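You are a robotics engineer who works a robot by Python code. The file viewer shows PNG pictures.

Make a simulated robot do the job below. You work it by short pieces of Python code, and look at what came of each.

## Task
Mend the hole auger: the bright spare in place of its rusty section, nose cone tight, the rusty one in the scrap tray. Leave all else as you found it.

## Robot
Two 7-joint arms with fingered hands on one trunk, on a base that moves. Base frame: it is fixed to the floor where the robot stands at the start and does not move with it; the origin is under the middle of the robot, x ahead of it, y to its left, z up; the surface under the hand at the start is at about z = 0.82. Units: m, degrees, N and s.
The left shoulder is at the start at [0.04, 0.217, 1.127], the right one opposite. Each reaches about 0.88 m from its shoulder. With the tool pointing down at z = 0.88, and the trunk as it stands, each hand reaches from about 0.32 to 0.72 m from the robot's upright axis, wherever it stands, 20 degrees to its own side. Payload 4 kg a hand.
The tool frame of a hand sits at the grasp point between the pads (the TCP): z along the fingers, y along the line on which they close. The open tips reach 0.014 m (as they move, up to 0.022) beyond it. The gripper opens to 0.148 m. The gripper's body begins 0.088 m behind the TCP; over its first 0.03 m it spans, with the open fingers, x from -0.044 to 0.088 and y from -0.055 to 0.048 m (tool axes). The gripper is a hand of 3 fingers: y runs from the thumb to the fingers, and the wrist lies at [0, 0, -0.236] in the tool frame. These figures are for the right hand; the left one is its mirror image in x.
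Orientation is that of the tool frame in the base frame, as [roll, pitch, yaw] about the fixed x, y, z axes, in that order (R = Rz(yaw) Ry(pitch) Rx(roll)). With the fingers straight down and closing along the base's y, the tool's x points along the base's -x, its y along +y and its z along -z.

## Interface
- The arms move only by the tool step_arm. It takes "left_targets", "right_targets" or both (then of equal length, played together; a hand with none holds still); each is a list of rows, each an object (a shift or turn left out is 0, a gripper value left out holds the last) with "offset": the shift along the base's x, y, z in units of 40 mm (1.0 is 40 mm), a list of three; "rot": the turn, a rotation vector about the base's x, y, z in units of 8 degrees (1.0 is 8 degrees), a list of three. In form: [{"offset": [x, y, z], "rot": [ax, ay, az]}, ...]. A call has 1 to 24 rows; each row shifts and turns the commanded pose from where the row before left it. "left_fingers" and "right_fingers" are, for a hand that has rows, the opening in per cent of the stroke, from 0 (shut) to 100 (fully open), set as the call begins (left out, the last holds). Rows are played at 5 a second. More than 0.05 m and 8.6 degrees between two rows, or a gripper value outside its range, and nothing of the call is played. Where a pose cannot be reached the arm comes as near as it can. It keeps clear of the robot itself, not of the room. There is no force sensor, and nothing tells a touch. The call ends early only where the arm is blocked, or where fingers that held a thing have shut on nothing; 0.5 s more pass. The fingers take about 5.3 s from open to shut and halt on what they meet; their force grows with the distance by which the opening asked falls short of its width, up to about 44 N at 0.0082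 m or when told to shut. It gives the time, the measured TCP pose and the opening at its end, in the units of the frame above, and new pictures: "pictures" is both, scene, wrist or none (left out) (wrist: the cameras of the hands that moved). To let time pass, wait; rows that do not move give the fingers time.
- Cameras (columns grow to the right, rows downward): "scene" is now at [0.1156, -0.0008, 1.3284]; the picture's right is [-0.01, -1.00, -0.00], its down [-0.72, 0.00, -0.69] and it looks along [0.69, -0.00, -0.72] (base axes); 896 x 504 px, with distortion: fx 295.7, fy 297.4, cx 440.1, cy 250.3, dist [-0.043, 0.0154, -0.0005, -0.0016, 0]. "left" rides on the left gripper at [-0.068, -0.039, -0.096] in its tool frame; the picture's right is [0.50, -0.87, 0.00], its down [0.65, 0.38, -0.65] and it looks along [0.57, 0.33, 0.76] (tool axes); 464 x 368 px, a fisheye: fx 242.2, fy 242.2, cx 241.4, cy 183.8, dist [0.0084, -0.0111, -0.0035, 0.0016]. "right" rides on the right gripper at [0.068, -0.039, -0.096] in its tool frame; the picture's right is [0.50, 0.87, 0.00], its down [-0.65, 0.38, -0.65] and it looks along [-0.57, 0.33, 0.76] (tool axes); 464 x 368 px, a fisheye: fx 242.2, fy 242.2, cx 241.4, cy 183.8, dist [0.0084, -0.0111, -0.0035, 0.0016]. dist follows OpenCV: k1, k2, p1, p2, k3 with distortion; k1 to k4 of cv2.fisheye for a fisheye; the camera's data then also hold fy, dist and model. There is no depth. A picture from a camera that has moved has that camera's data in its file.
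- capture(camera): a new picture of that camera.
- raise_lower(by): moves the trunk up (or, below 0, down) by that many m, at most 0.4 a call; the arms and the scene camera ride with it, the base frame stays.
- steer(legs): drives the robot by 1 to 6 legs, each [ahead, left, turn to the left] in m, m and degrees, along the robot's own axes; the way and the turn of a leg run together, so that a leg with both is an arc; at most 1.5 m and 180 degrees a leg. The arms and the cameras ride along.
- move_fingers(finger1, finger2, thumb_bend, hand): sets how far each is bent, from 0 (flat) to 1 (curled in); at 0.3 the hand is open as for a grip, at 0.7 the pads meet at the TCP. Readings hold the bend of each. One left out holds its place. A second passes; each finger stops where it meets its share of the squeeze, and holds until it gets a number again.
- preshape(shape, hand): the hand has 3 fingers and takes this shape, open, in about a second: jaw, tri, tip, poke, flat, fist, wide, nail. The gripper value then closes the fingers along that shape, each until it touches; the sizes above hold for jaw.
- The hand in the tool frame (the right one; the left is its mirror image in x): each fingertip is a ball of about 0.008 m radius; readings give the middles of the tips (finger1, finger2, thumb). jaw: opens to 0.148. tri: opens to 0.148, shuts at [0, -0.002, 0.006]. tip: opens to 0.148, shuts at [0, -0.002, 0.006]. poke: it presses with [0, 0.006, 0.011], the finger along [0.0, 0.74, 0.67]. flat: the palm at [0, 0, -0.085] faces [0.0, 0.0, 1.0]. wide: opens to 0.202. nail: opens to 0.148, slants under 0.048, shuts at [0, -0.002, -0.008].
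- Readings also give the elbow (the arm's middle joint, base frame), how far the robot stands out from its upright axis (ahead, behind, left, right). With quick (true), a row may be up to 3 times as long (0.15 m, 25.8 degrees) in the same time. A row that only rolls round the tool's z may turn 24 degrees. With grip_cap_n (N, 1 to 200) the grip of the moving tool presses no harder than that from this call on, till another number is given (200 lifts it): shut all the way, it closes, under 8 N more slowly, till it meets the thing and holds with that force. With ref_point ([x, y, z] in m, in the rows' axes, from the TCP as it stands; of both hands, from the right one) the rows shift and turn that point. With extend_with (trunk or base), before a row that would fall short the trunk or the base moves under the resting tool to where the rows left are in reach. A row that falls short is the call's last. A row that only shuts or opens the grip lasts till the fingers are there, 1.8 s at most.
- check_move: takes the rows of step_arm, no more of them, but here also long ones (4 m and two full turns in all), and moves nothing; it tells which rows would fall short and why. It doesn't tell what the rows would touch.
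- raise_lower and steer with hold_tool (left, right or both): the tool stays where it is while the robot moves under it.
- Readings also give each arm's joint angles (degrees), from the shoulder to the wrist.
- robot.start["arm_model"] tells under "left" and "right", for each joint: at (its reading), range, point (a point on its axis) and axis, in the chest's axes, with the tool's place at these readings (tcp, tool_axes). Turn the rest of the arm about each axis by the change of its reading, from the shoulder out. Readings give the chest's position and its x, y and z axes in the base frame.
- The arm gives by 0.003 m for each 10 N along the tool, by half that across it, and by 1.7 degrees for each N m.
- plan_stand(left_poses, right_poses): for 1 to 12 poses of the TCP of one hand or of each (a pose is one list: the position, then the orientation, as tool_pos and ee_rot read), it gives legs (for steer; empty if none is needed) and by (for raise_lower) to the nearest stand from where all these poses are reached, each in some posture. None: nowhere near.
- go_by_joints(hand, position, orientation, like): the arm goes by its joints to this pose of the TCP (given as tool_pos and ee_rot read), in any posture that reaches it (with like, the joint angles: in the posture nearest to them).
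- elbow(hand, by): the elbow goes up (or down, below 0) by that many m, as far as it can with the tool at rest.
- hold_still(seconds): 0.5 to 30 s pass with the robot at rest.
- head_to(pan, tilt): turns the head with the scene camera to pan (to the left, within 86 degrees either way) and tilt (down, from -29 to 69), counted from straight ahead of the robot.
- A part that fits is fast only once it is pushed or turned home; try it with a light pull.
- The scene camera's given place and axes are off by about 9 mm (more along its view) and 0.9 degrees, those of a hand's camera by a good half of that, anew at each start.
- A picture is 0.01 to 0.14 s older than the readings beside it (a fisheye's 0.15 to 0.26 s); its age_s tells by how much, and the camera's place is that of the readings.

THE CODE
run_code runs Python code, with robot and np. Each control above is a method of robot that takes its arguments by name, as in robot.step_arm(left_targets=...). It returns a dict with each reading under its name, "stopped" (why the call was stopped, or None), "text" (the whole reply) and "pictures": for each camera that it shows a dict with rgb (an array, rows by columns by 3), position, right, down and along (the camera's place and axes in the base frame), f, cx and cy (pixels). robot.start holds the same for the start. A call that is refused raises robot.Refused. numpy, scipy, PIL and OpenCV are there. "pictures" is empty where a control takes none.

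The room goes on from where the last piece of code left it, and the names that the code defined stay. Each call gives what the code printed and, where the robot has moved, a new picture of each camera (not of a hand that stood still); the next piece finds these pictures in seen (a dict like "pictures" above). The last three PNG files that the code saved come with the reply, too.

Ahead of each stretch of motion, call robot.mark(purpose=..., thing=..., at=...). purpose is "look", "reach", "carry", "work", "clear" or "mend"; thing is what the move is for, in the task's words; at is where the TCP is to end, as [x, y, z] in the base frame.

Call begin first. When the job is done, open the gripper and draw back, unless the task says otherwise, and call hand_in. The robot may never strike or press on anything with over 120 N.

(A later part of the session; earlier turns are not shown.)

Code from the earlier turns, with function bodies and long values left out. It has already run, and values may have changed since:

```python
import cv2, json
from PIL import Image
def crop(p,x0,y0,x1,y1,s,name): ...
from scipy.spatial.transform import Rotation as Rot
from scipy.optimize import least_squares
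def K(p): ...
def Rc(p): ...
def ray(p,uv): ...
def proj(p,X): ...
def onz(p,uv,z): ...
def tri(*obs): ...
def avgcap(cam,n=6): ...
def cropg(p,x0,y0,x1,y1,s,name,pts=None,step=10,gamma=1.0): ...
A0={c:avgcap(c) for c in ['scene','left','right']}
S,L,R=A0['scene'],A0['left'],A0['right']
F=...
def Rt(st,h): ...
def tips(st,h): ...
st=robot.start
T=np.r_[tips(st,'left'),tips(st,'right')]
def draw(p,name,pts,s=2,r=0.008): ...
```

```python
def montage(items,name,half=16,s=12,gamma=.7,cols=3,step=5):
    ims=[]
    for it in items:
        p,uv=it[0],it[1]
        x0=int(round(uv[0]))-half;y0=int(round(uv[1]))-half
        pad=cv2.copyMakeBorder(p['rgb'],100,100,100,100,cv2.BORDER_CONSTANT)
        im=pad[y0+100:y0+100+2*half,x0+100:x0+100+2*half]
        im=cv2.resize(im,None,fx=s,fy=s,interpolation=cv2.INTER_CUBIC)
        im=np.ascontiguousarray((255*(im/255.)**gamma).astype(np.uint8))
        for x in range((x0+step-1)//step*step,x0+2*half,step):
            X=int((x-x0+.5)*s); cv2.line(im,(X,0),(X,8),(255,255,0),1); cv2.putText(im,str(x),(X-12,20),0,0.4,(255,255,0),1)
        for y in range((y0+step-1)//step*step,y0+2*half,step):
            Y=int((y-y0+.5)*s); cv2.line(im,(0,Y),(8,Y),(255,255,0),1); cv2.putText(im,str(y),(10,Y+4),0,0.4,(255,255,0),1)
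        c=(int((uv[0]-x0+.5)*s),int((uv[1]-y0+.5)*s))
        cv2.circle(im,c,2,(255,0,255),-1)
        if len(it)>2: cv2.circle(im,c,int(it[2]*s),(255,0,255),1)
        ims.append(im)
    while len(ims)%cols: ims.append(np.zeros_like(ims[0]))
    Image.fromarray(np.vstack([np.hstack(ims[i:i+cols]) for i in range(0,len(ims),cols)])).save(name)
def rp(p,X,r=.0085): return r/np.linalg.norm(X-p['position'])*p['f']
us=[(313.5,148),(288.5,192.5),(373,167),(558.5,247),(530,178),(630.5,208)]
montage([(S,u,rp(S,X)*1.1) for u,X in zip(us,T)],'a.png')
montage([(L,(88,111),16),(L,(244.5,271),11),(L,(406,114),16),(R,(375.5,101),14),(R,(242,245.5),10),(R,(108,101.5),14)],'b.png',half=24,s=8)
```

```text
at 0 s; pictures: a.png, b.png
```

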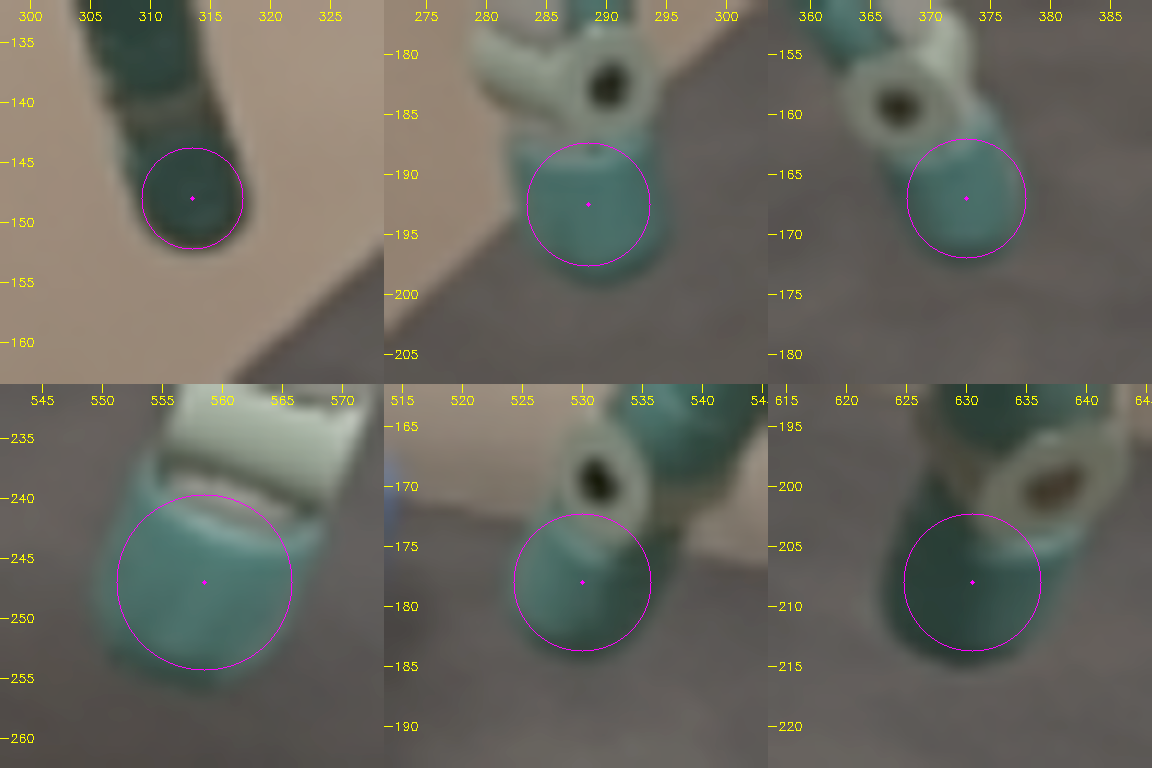

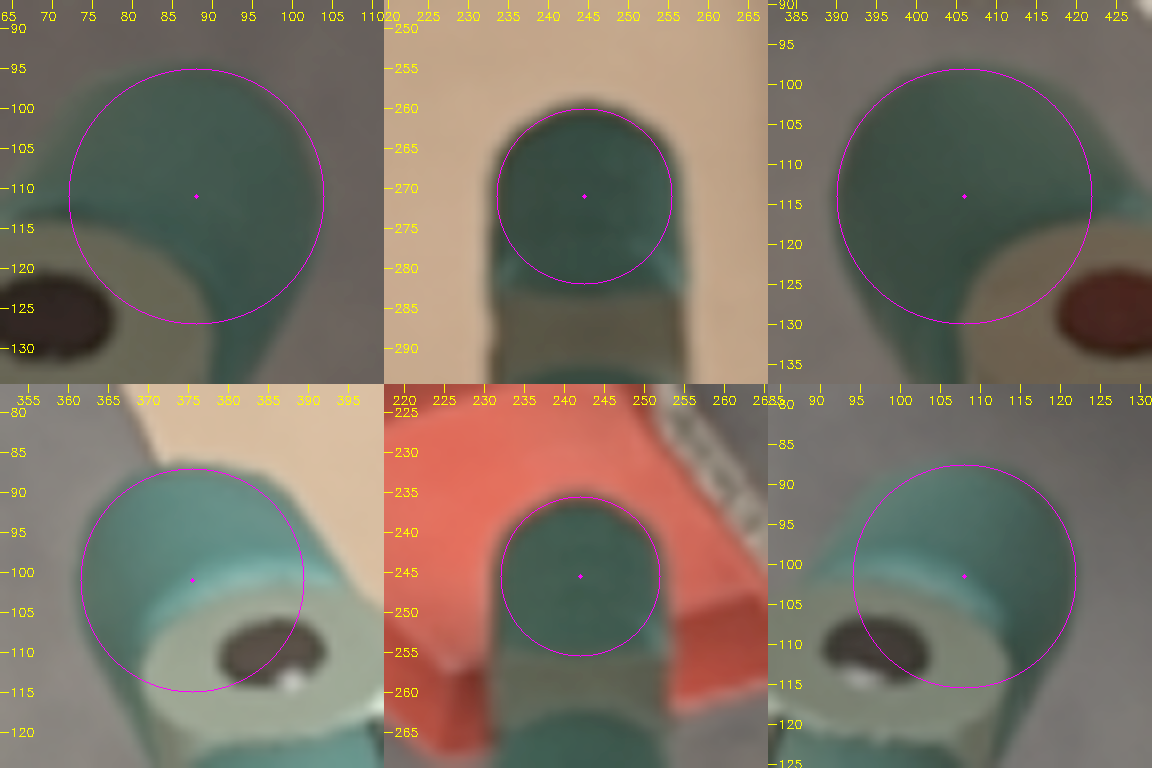

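```python
montage([(S,(197.5,271)),(S,(345,141)),(S,(654,198)),(S,(708.5,442)),(S,(315,252)),(S,(308,281)),
 (L,(105,192.5)),(L,(186,99)),(L,(226.5,146.5)),(R,(12,135)),(R,(267,298.5)),(R,(416,279))],'a.png',half=16,s=10,cols=4)
```

```text
at 0 s; pictures: a.png
```

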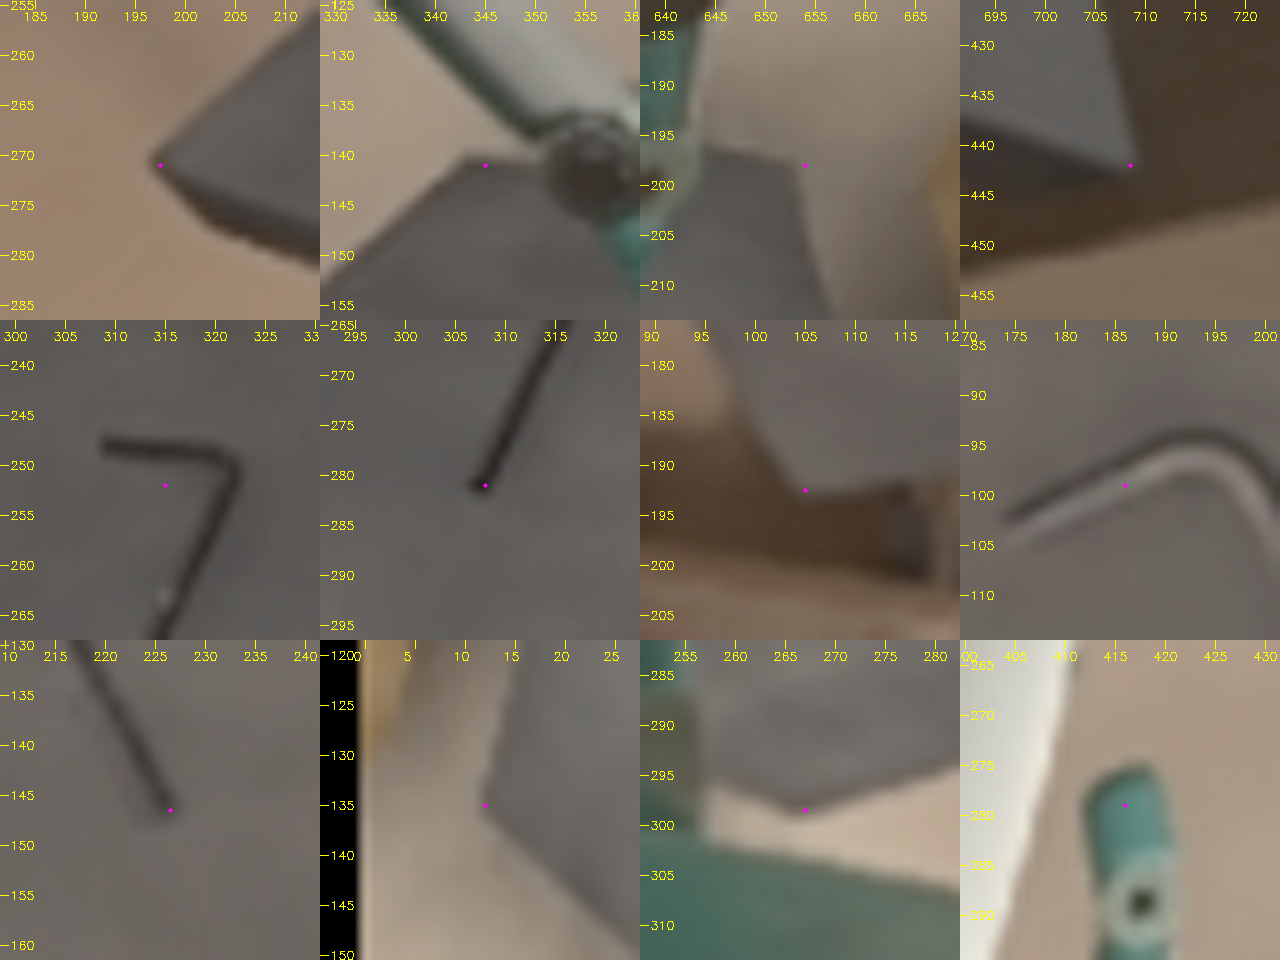

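```python
for c in A0: A0[c]['cam']=c
CAL={c:np.zeros(6) for c in A0}
def cor(p,cal=None):
    v=(cal or CAL)[p['cam']]; R0=Rc(p)
    U,_,Vt=np.linalg.svd(R0);R0=U@Vt
    R1=R0@Rot.from_rotvec(v[:3]).as_matrix()
    q=dict(p);q['position']=p['position']+R0@v[3:];q['right'],q['down'],q['along']=R1.T;return q
F['tNL']=[(S,(196.5,270.6)),(L,(104,192.9))]
F['tFL']=[(S,(343.2,140)),(R,(266.7,299.3))]
F['tFR']=[(S,(653,198)),(R,(11.6,135.5))]
F['tNR']=[(S,(709.5,443))]
F['key1']=[(S,(308.5,247.8)),(L,(174.3,103.6))]
F['key2']=[(S,(307.5,281.7)),(L,(226.7,147))]
KN=[(S,X,u,.7) for X,u in zip(T,[(313.7,148.2),(289.3,193.7),(373.3,167.4),(557.5,248.4),(529.8,178.6),(629.4,209)])]
KN+=[(L,T[0],(88,111),1.5),(L,T[1],(244.8,270.3),1.5),(L,T[2],(406,114),1.5),(R,T[3],(375.5,100.5),1.5),(R,T[4],(242,245.3),1.5),(R,T[5],(108,101.3),1.5),(R,T[1],(415.7,278.6),1)]
PL={'tab':['tNL','tFL','tFR','tNR'],'plate':['cornNR','cornFR','cornNL','lblNL','lblFL','lblNR','lblFR'],'bolt':['boltL','boltR'],'tray':['trayNR','trayFR','trayFL','trayNL'],'blue':['bluehole','bluehole2']}
PT={}
def BA(verbose=True):
    global CAL,PT
    names=list(F); cams=['scene','left','right']
    for n in names:
        if n not in PT: PT[n]=tri(*[(cor(o[0]),o[1]) for o in F[n]])[0] if len(F[n])>1 else onz(cor(F[n][0][0]),F[n][0][1],.82)
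    x0=np.r_[np.concatenate([CAL[c] for c in cams]),np.concatenate([PT[n] for n in names])]
    def un(x): return {c:x[6*i:6*i+6] for i,c in enumerate(cams)},{n:x[18+3*i:21+3*i] for i,n in enumerate(names)}
    def res(x):
        cal,pt=un(x);r=[];cache={}
        def C(p):
            if id(p) not in cache: cache[id(p)]=cor(p,cal)
            return cache[id(p)]
        for n in names:
            for o in F[n]: r+=list((proj(C(o[0]),pt[n])-o[1])/(o[2] if len(o)>2 else (1 if 'tray' in n else .5)))
        for p,X,u,s in KN: r+=list((proj(C(p),X)-u)/s)
        for g in PL.values():
            z=np.array([pt[n][2] for n in g]); r+=list((z-z.mean())/.0005)
        r+=[(pt[k][2]-pt['tNL'][2]-.002)/.001 for k in('key1','key2')]
        for c in cams: r+=list(cal[c][:3]/np.radians(1.5))+list(cal[c][3:]/.012)
        return np.array(r)
    s=least_squares(res,x0,loss='soft_l1',f_scale=2,x_scale=0.001)
    CAL,PT=un(s.x); sd=np.sqrt(np.diag(np.linalg.inv(s.jac.T@s.jac))); sc,sp=un(sd)
    if verbose:
        print('rms',np.sqrt(np.mean(s.fun**2)))
        for c in cams: print(c,np.degrees(CAL[c][:3]).round(2),(CAL[c][3:]*1e3).round(1),'sd',np.degrees(sc[c][:3]).round(2),(sc[c][3:]*1e3).round(1))
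        for n in names: print(n,PT[n].round(4),(sp[n]*1e3).round(1),[list((proj(cor(o[0]),PT[n])-o[1]).round(1)) for o in F[n]])
        print([list((proj(cor(p),X)-u).round(1)) for p,X,u,s in KN])
np.set_printoptions(suppress=True,linewidth=160,legacy='1.25')
BA()
```

```text
rms 0.39421944134665465
scene [-1.62  0.57  0.47] [-1.5  7.5 -4. ] sd [0.28 0.2  0.13] [1.9 2.3 1.1]
left [ 0.69 -0.3  -0.33] [-3.8 -6.2 14. ] sd [0.39 0.35 0.21] [1.1 0.9 0.7]
right [-0.29 -0.06  0.12] [-1.2  4.  -8.1] sd [0.21 0.24 0.19] [1.  0.8 0.9]
tip [0.5224 0.001  1.0048] [1.4 1.  1.3] [[-0.0, -0.1], [0.0, -0.1]]
boltR [ 0.4903 -0.086   0.8255] [1.5 0.9 1.7] [[0.1, -0.1], [-0.0, 0.1], [-0.1, 0.1]]
boltL [0.554  0.0875 0.8256] [1.4 0.9 1.7] [[0.4, 0.0], [-0.2, 0.1]]
cornNR [ 0.4398 -0.0541  0.8293] [1.4 0.9 1.5] [[-0.1, 0.1], [-0.1, 0.0]]
cornFR [ 0.5507 -0.0951  0.8291] [1.5 1.  1.4] [[0.2, -0.1], [0.2, 0.2], [0.1, 0.0]]
cornNL [0.4942 0.0961 0.8291] [1.4 1.  1.5] [[-0.4, -0.2], [0.1, 0.1], [0.3, 0.0]]
lblNL [0.4869 0.0679 0.8295] [1.4 0.9 1.5] [[-0.2, -0.0], [-0.2, -0.5], [-0.2, -0.1]]
lblFL [0.5067 0.0606 0.8293] [1.5 0.9 1.5] [[0.0, 0.1], [-0.0, -0.1]]
lblNR [ 0.4522 -0.027   0.8293] [1.4 1.  1.5] [[-0.1, -0.1], [-0.1, -0.1]]
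lblFR [ 0.4718 -0.0345  0.8292] [1.4 1.  1.5] [[0.1, 0.0], [0.1, 0.1]]
spare [ 0.6656 -0.2547  0.8553] [4.5 1.7 4.2] [[0.0, 0.2], [-0.0, 0.1]]
sp_end1 [ 0.6845 -0.2809  0.8538] [5.3 2.1 4.7] [[-0.0, -0.1], [0.0, -0.0]]
bluehole [ 0.7358 -0.1559  0.847 ] [4.1 1.4 3.5] [[0.0, 0.1], [-0.0, 0.0]]
bluehole2 [ 0.8579 -0.2023  0.847 ] [5.5 1.8 3.5] [[0.0, -0.0], [0.0, -0.0]]
trayNR [ 0.6691 -0.0343  0.8567] [4.  2.1 3.4] [[0.5, 0.3], [0.2, 0.6]]
trayFR [ 0.7827 -0.1097  0.8568] [5.3 2.1 3.4] [[0.1, -0.1], [0.1, 0.0]]
trayFL [0.8711 0.0273 0.8568] [6.2 2.7 3.4] [[-0.2, 0.1], [-0.2, -0.1]]
trayNL [0.7594 0.1009 0.8568] [4.9 2.8 3.4] [[-0.2, 0.3], [-0.3, 0.1]]
tNL [0.5175 0.5356 0.8154] [2.3 3.3 2.2] [[-0.2, -0.6], [0.3, 0.1]]
tFL [1.0952 0.3226 0.8153] [6.7 3.6 2.3] [[0.2, -0.1], [0.3, 0.1]]
tFR [ 0.7562 -0.6177  0.8153] [4.9 4.9 2.3] [[-0.2, -0.2], [-0.1, -0.2]]
tNR [ 0.1729 -0.4067  0.8153] [2.  2.6 2.3] [[-0.0, -0.0]]
key1 [0.577  0.2986 0.8179] [1.8 1.6 2.3] [[0.2, 0.4], [-0.2, -0.0]]
key2 [0.4802 0.2739 0.8177] [1.6 1.5 2.2] [[0.2, 0.2], [-0.2, 0.0]]
[[-0.2, 0.2], [0.1, 0.1], [-1.4, 0.1], [-0.1, -0.6], [0.7, 0.7], [0.0, 0.1], [0.0, 0.1], [-0.4, -1.3], [1.0, 0.1], [0.5, 0.8], [-0.4, -1.4], [-0.4, 0.2], [0.0, 0.5]]
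at 0 s; pictures: none, as the robot has not moved
```

```python
Sc,Lc,Rr=cor(S),cor(L),cor(R)
AX=np.array([.5223,.0009])
def pol(X,c=None):
    c=AX if c is None else c
    d=X[:2]-c;return round(np.hypot(*d),4),round(np.degrees(np.arctan2(d[1],d[0])),1),round(X[2],4)
for n,o in {'rbL':[(Sc,(422.5,240.8)),(Lc,(396.3,54.5))],'rbR':[(Sc,(449.3,247.2)),(Rr,(296.3,179))],'topL':[(Sc,(421.3,212.7)),(Lc,(440,77.5))],'topR':[(Sc,(451,219)),(Rr,(305.8,214.3))],'midR':[(Sc,(450.6,234)),(Rr,(301,195))]}.items():
    X,r=tri(*o);print(n,X,r,pol(X))
def axz(p,uv,c=None):
    c=AX if c is None else c
    d=ray(p,uv);t=np.dot(c-p['position'][:2],d[:2])/np.dot(d[:2],d[:2]);X=p['position']+t*d
    return pol(X,c)
for n,p,uv in [('disc l',Sc,(414,250)),('disc r',Sc,(458,250)),('cone l',Sc,(427.3,211)),('cone r',Sc,(444,211)),('hub',Sc,(430,238)),('disc',Rr,(303.5,183)),('disc',Lc,(408,52.5)),('cone',Rr,(306.5,235)),('cone',Rr,(328,231))]: print(n,axz(p,uv))
def circ(c,r,z,n=60,a0=0): a=np.radians(a0)+np.linspace(0,2*np.pi,n+1);return np.c_[c[0]+r*np.cos(a),c[1]+r*np.sin(a),np.full(n+1,z)]
def section(c,z0,ang,H=.04,Ro=.03,Ri=.012,hand=1,sl=(.007,.004)):
    out=[circ(c,Ri,z0),circ(c,Ri,z0+H)]
    t=np.linspace(0,1,30)
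    for k in (0,180):
        a=np.radians(ang+k+hand*180*t)
        o=np.c_[c[0]+Ro*np.cos(a),c[1]+Ro*np.sin(a),z0+H*t];i=np.c_[c[0]+Ri*np.cos(a),c[1]+Ri*np.sin(a),z0+H*t]
        out.append(np.r_[i[:1],o,i[-1:]])
    return out
def ov(p,box,s,lines,name=None,gamma=.8,col=(0,255,255)):
    x0,y0,x1,y1=box
    im=cv2.resize(p['rgb'][y0:y1,x0:x1],None,fx=s,fy=s,interpolation=cv2.INTER_CUBIC)
    im=np.ascontiguousarray((255*(im/255.)**gamma).astype(np.uint8))
    for l in lines:
        u=(proj(p,l).reshape(-1,2)-[x0,y0]+.5)*s
        cv2.polylines(im,[(u*8).astype(np.int32)],False,col,1,cv2.LINE_AA,3)
    step=10 if s>=5 else 20
    for x in range((x0+step-1)//step*step,x1,step):
        X=int((x-x0+.5)*s); cv2.line(im,(X,0),(X,8),(255,255,0),1); cv2.putText(im,str(x),(X-12,20),0,0.4,(255,255,0),1)
    for y in range((y0+step-1)//step*step,y1,step):
        Y=int((y-y0+.5)*s); cv2.line(im,(0,Y),(8,Y),(255,255,0),1); cv2.putText(im,str(y),(10,Y+4),0,0.4,(255,255,0),1)
    if name: Image.fromarray(im).save(name)
    return im
```

```text
rbL [0.5316 0.0283 0.8851] [array([ 0.1, -0.1]), array([-0.1,  0.1])] (0.0289, 71.3, 0.8851)
rbR [ 0.5132 -0.0263  0.8845] [array([0., 0.]), array([-0.,  0.])] (0.0287, -108.5, 0.8845)
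topL [0.5308 0.0281 0.9608] [array([-0.3,  0.2]), array([ 0.6, -0.4])] (0.0285, 72.6, 0.9608)
topR [ 0.5114 -0.0274  0.9623] [array([0., 0.]), array([-0.,  0.])] (0.0303, -111.1, 0.9623)
midR [ 0.511  -0.0277  0.9243] [array([-0., -0.]), array([ 0., -0.])] (0.0308, -111.6, 0.9243)
disc l (0.0456, 96.3, 0.873)
disc r (0.046, -96.3, 0.8713)
cone l (0.0149, 92.1, 0.973)
cone r (0.0157, -92.1, 0.9726)
hub (0.0116, 91.6, 0.9027)
disc (0.0003, -38.3, 0.8695)
disc (0.0003, 145.4, 0.8682)
cone (0.0158, -41.3, 0.9765)
cone (0.0154, 144.9, 0.9798)
at 0 s; pictures: none, as the robot has not moved
```

```python
def cone(c,z0,a0,r=.0162,h=.02,ht=.0435):
    l=[circ(c,r,z0,6,a0),circ(c,r,z0+h,6,a0),circ(c,.003,z0+ht,12)]
    l+=[np.array([l[0][i],l[1][i]]) for i in range(6)];return l
M=section(AX,.884,70,H=.039,Ro=.029,Ri=.0115)+section(AX,.923,70,H=.039,Ro=.029,Ri=.0115)+[circ(AX,.046,.871)]+cone(AX,.962,30)
SP=np.array([.6656,-.2547])
M2=section(SP,.816,-53,H=.039,Ro=.029,Ri=.0115)
a=ov(Sc,(400,190,470,280),10,M);b=ov(Rr,(270,160,340,250),10,M)
Image.fromarray(np.hstack([a,b])).save('a.png')
ov(Lc,(370,10,464,110),9,M,'b.png')
Image.fromarray(np.hstack([ov(Sc,(520,195,560,235),16,M2),ov(Rr,(120,150,160,190),16,M2)])).save('c.png')
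```

```text
at 0 s; pictures: a.png, b.png, c.png
```

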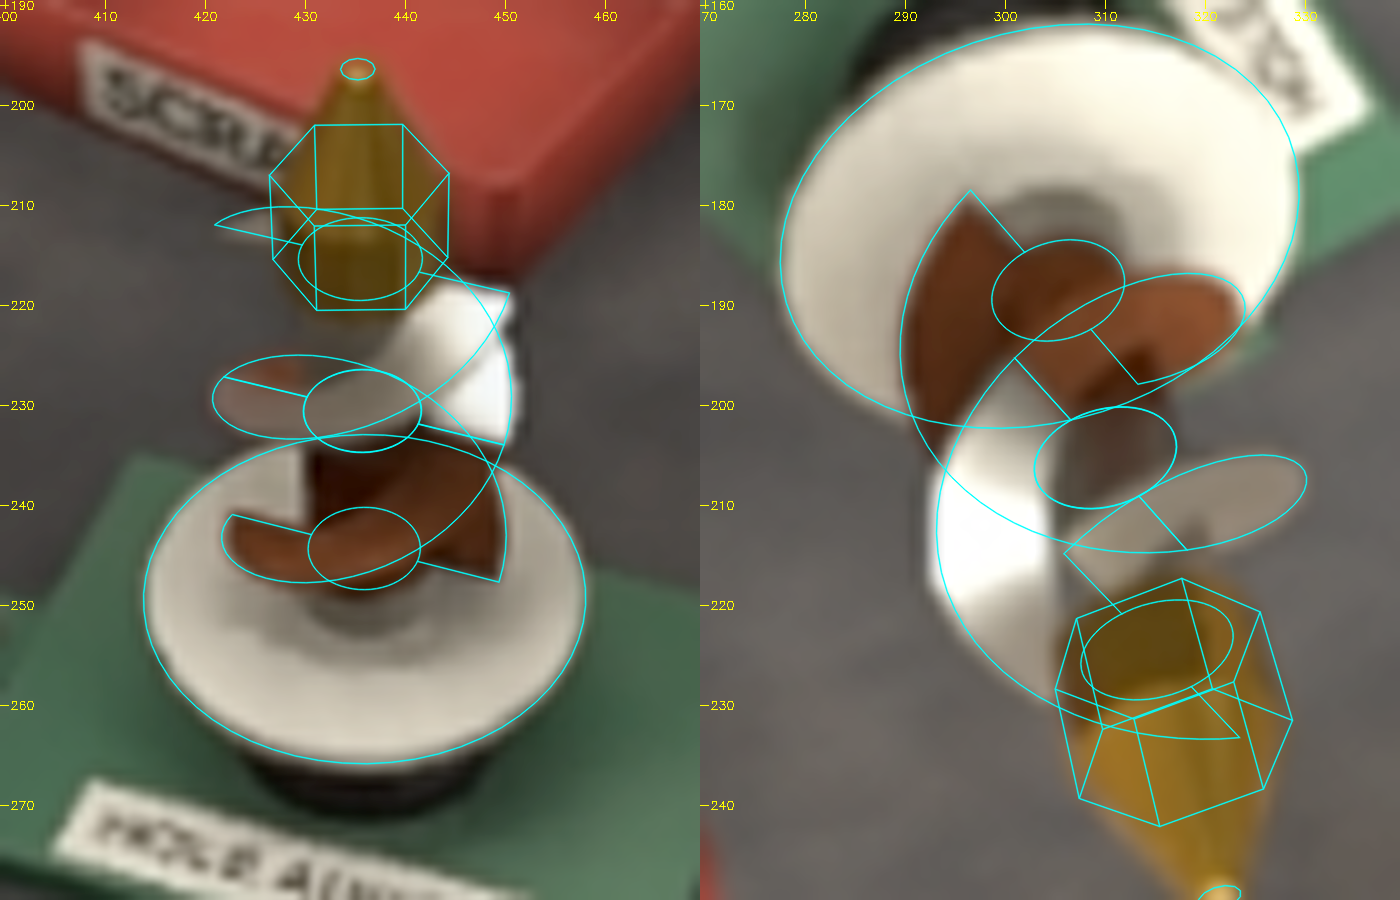

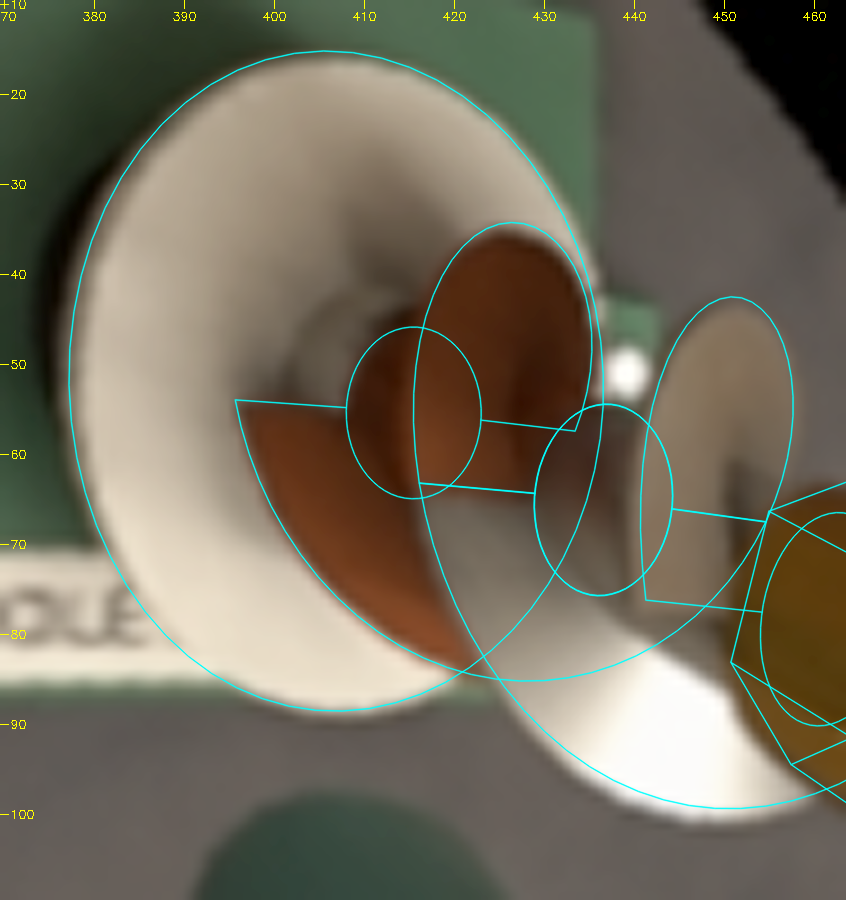

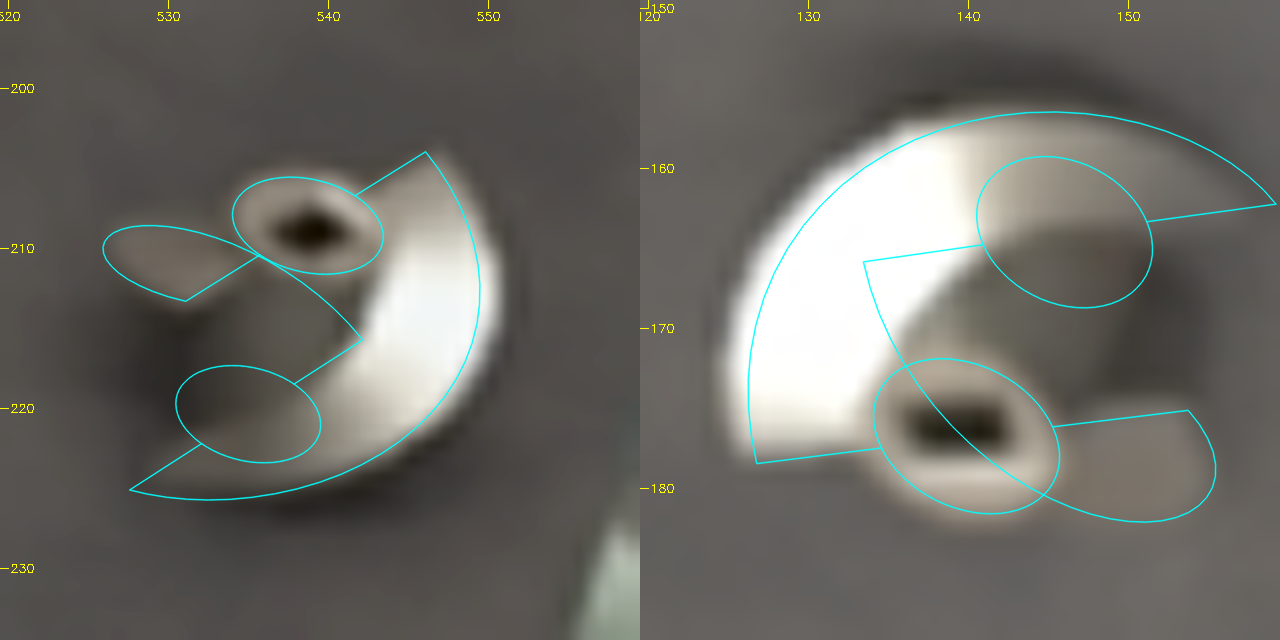

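```python
R_DOWN=Rot.from_euler('xyz',[180,0,180],degrees=True)
def Ryaw(d): return Rot.from_euler('z',d,degrees=True)*R_DOWN
ST=robot.start
CMD={h:dict(p=np.array(ST[h+'_tool_pos'],float),yaw=0.0) for h in('left','right')}
def yawof(st,h):
    M=Rt(st,h)@R_DOWN.as_matrix().T
    return np.degrees(np.arctan2(M[1,0],M[0,0]))
def show(st,hs=('left','right')):
    print('t',st['t'],'stopped',st['stopped'],'chest',st['chest position'])
    for h in hs:
        print(h,st[h+'_tool_pos'],'cmd',CMD[h]['p'].round(4),'yaw',round(yawof(st,h),1),round(CMD[h]['yaw'],1),'zax',Rt(st,h)[:,2].round(4),'w',st[h+'_width'],'bend',st[h+'_bend'])
        print('   tips',st[h+'_fingertips'],'q',st[h+'_joint angles'])
def mkrows(h,wps,v=.03,w=8,n=None,ease=True):
    # wps: list of (x,y,z,yaw); smooth path through them
    P=np.array([np.r_[CMD[h]['p'],CMD[h]['yaw']]]+[np.array(x,float) for x in wps])
    d=np.diff(P,axis=0); c=np.maximum(np.linalg.norm(d[:,:3],axis=1)/v,abs(d[:,3])/w)+1e-9
    s=np.r_[0,np.cumsum(c)]
    if n is None: n=int(np.ceil(s[-1]+(1 if ease and s[-1]>2 else 0)-1e-6))
    n=max(n,1); wt=np.ones(n)
    if ease and n>3: wt[0]=wt[-1]=.5
    t=np.r_[0,np.cumsum(wt)]/wt.sum()*s[-1]
    Q=np.array([np.interp(t,s,P[:,i]) for i in range(4)]).T
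    return [dict(offset=(x[:3]/.04).tolist(),rot=[0,0,float(x[3]/8)]) for x in np.diff(Q,axis=0)],P[-1]
def go(h,wps,fingers=None,cap=None,v=.03,w=8,n=None,quiet=False,ease=True,pad=0):
    global ST
    rows,end=mkrows(h,wps,v,w,n,ease); rows+=[dict(offset=[0,0,0],rot=[0,0,0])]*pad
    for i in range(0,len(rows),24):
        kw={h+'_targets':rows[i:i+24]}
        if fingers is not None and i==0: kw[h+'_fingers']=fingers
        if cap is not None and i==0: kw['grip_cap_n']=cap
        ST=robot.step_arm(**kw)
        if ST['stopped']:
            print('STOPPED',ST['text']); y=yawof(ST,h); y+=360*round((CMD[h]['yaw']/2+end[3]/2-y)/360)
            CMD[h]=dict(p=np.array(ST[h+'_tool_pos']),yaw=y); return ST
    CMD[h]=dict(p=end[:3].copy(),yaw=end[3])
    if not quiet: show(ST,[h])
    return ST
def snap(c,n=4):
    p=avgcap(c,n);p['cam']=c;p['st']=ST;return p
rows,_=mkrows('left',[(*AX,1.04,-101.5),(*AX,.98,-101.5)])
print(len(rows),robot.check_move(left_targets=rows+[dict(rot=[0,0,100/8])]*3)['text'])
M=cone(AX,.9605,18.5,h=.0185,ht=.0445)
a=ov(Sc,(415,190,455,230),16,M);b=ov(Rr,(295,213,335,253),16,M)
Image.fromarray(np.hstack([a,b])).save('a.png')
```

```text
16 every row is in reach
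left fingertips at the last pose, as now bent (base frame): [[0.466, -0.061, 0.976], [0.6, -0.015, 0.976], [0.494, 0.079, 0.976]]
at 0 s; pictures: scene, a.png
```

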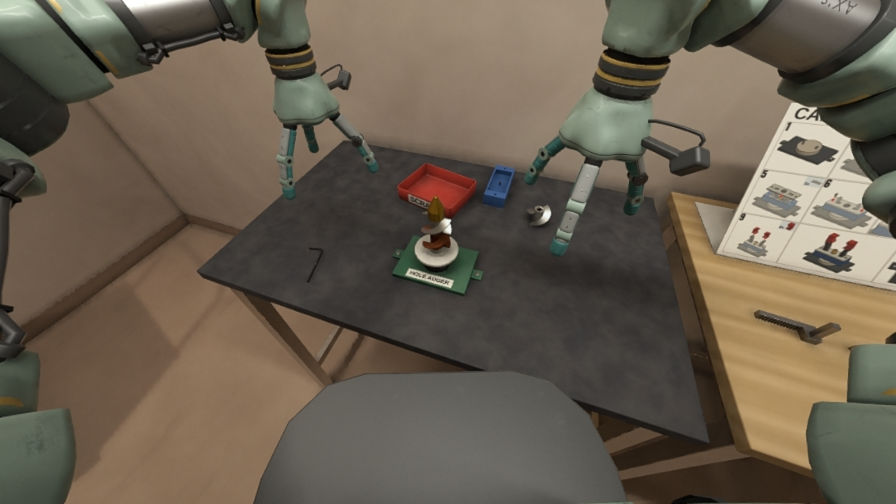

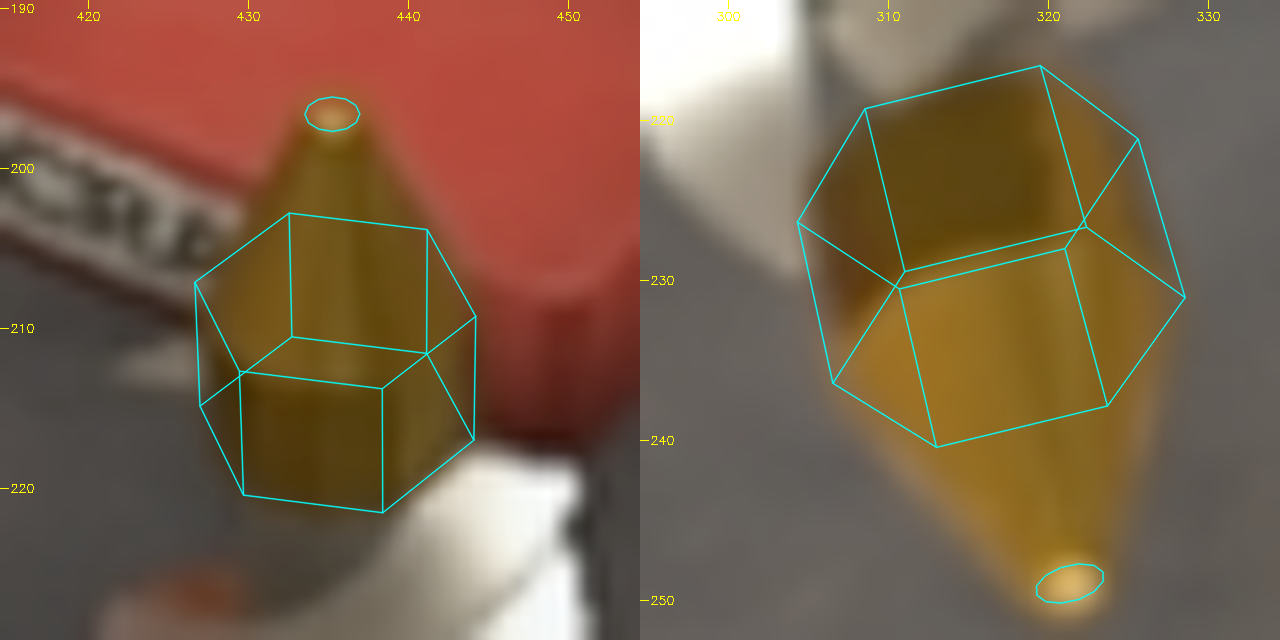

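```python
robot.mark(purpose='reach',thing='nose cone',at=[AX[0],AX[1],.979])
go('left',[(*AX,1.035,-101.5)],fingers=36)
A1={c:snap(c) for c in A0}
M=section(AX,.884,70,H=.0385,Ro=.029,Ri=.012)+section(AX,.9225,70,H=.0385,Ro=.029,Ri=.012)+[circ(AX,.045,.871)]+cone(AX,.9605,18.5,h=.0185,ht=.0445)
ov(cor(A1['left']),(0,0,464,368),3,M,'a.png')
```

```text
t 4.1 stopped None chest [0.0056, -0.0011, 1.1258]
left [0.521, 0.0013, 1.037] cmd [0.5223 0.0009 1.035 ] yaw -101.5 -101.5 zax [-0.0031  0.0024 -1.    ] w 0.0539 bend [0.56, 0.56, 0.55]
   tips [[-0.0298, 0.017, 0.0059], [0.0298, 0.017, 0.0062], [-0.0003, -0.0354, 0.0068]] q [113.7, 8.9, -100.6, 77.4, -100.5, 108.0, -160.0]
at 4 s; pictures: scene, left, a.png
```

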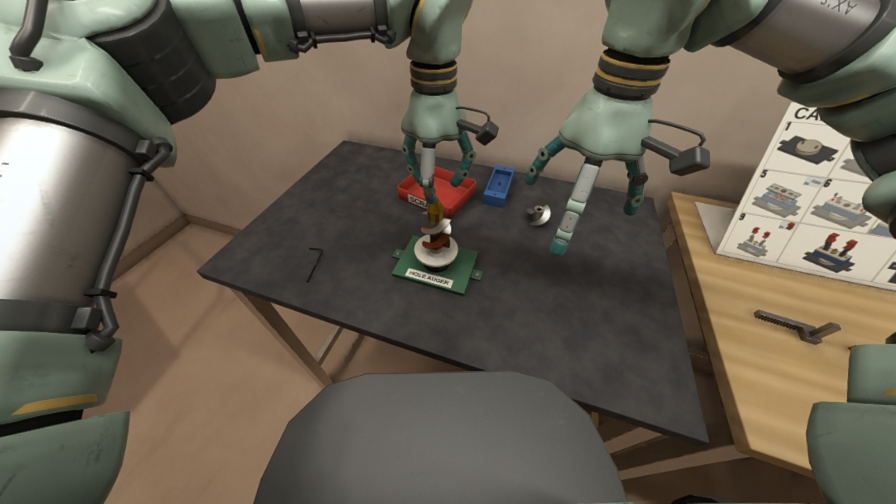

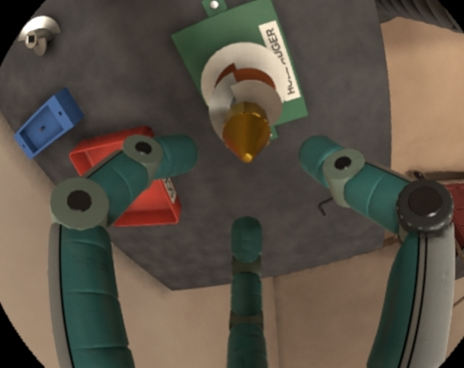

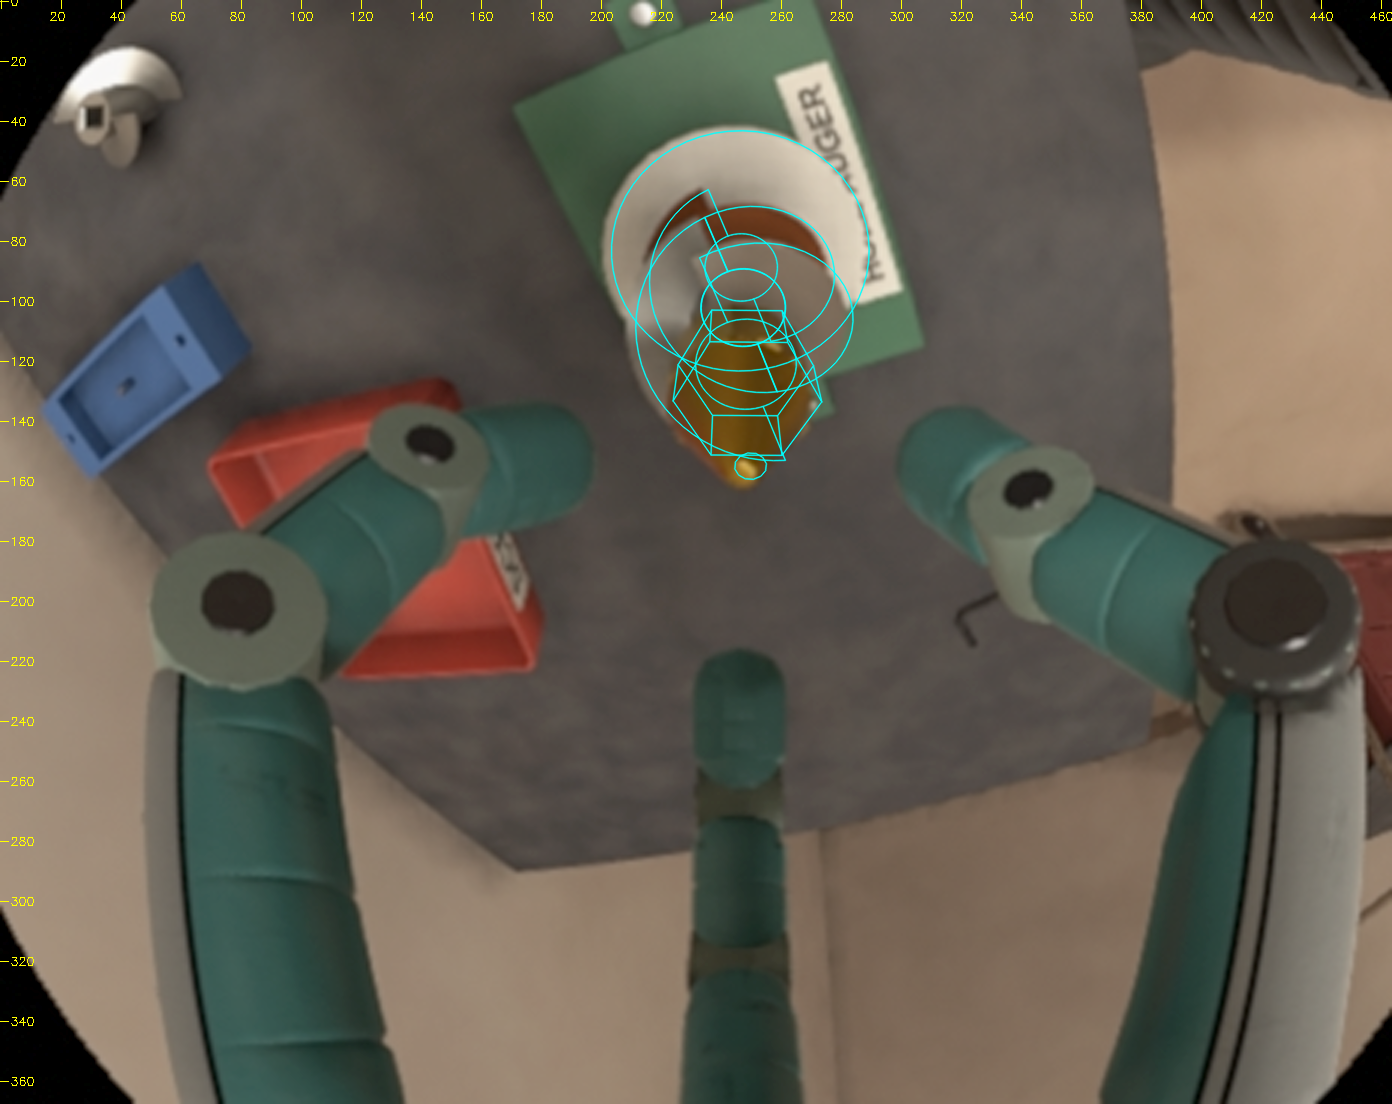

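```python
L1=A1['left'];S1=A1['scene'];R1=A1['right']
new={'tip':(247.5,155.5),'boltR':(213.7,3.8),'cornFR':(170.3,35),'cornNL':(307.6,114.5),'lblNL':(300.3,96),'lblNR':(275.2,19.8),'lblFR':(257.6,25.3),'spare':(30.7,38.8),'sp_end1':(17.6,40),'bluehole':(59.8,113),'bluehole2':(23.2,145.7),'tFL':(171.5,290),'key1':(324,214.5),'trayFR':(69,154),'trayNL':(177.5,222.3)}
montage([(L1,u) for u in new.values()],'a.png',half=10,s=13,cols=5)
T1=tips(ST,'left')
montage([(p,proj(cor(p),X),rp(cor(p),X)) for p in (S1,L1,R1) for X in T1],'b.png',half=20,s=9)
cropg(R1,280,200,380,320,8,'c.png')
for c in('left','right'):
    for p,s in((A0[c],robot.start),(A1[c],ST)): print(c,((p['position']-s[c+'_tool_pos'])@Rt(s,c)).round(4),(p['along']@Rt(s,c)).round(4),s[c+'_tool_pos'],s[c+'_ee_rot'])
print(S['position'],S1['position'],S['along'],S1['along'])
def shift(p,q,box):
    x0,y0,x1,y1=box;g=lambda p:cv2.cvtColor(p['rgb'][y0:y1,x0:x1],cv2.COLOR_RGB2GRAY).astype(np.float32)
    W=np.eye(2,3,dtype=np.float32);return cv2.findTransformECC(g(p),g(q),W,cv2.MOTION_TRANSLATION)[1][:,2]
print(shift(S,S1,(385,235,490,300)),shift(R,R1,(240,115,345,200)))
```

```text
left [-0.0673 -0.0403 -0.0969] [0.5688 0.3256 0.7552] [0.566, 0.1943, 1.042] [180.0, 0.1, 180.0]
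left [-0.0691 -0.0382 -0.0968] [0.5672 0.3265 0.7561] [0.521, 0.0013, 1.037] [-179.8, -0.1, 78.5]
right [ 0.0684 -0.038  -0.0965] [-0.569   0.3281  0.754 ] [0.4131, -0.1859, 1.0723] [-180.0, -0.2, -180.0]
right [ 0.0674 -0.0374 -0.0966] [-0.5661  0.3271  0.7567] [0.4129, -0.1869, 1.0727] [179.9, -0.2, -180.0]
[ 0.1156 -0.0008  1.3284] [ 0.1155 -0.0018  1.3285] [ 0.6899 -0.004  -0.7239] [ 0.69   -0.0035 -0.7238]
[-0.44234994 -0.0195909 ] [0.58744496 0.27678287]
at 4 s; pictures: a.png, b.png, c.png
```

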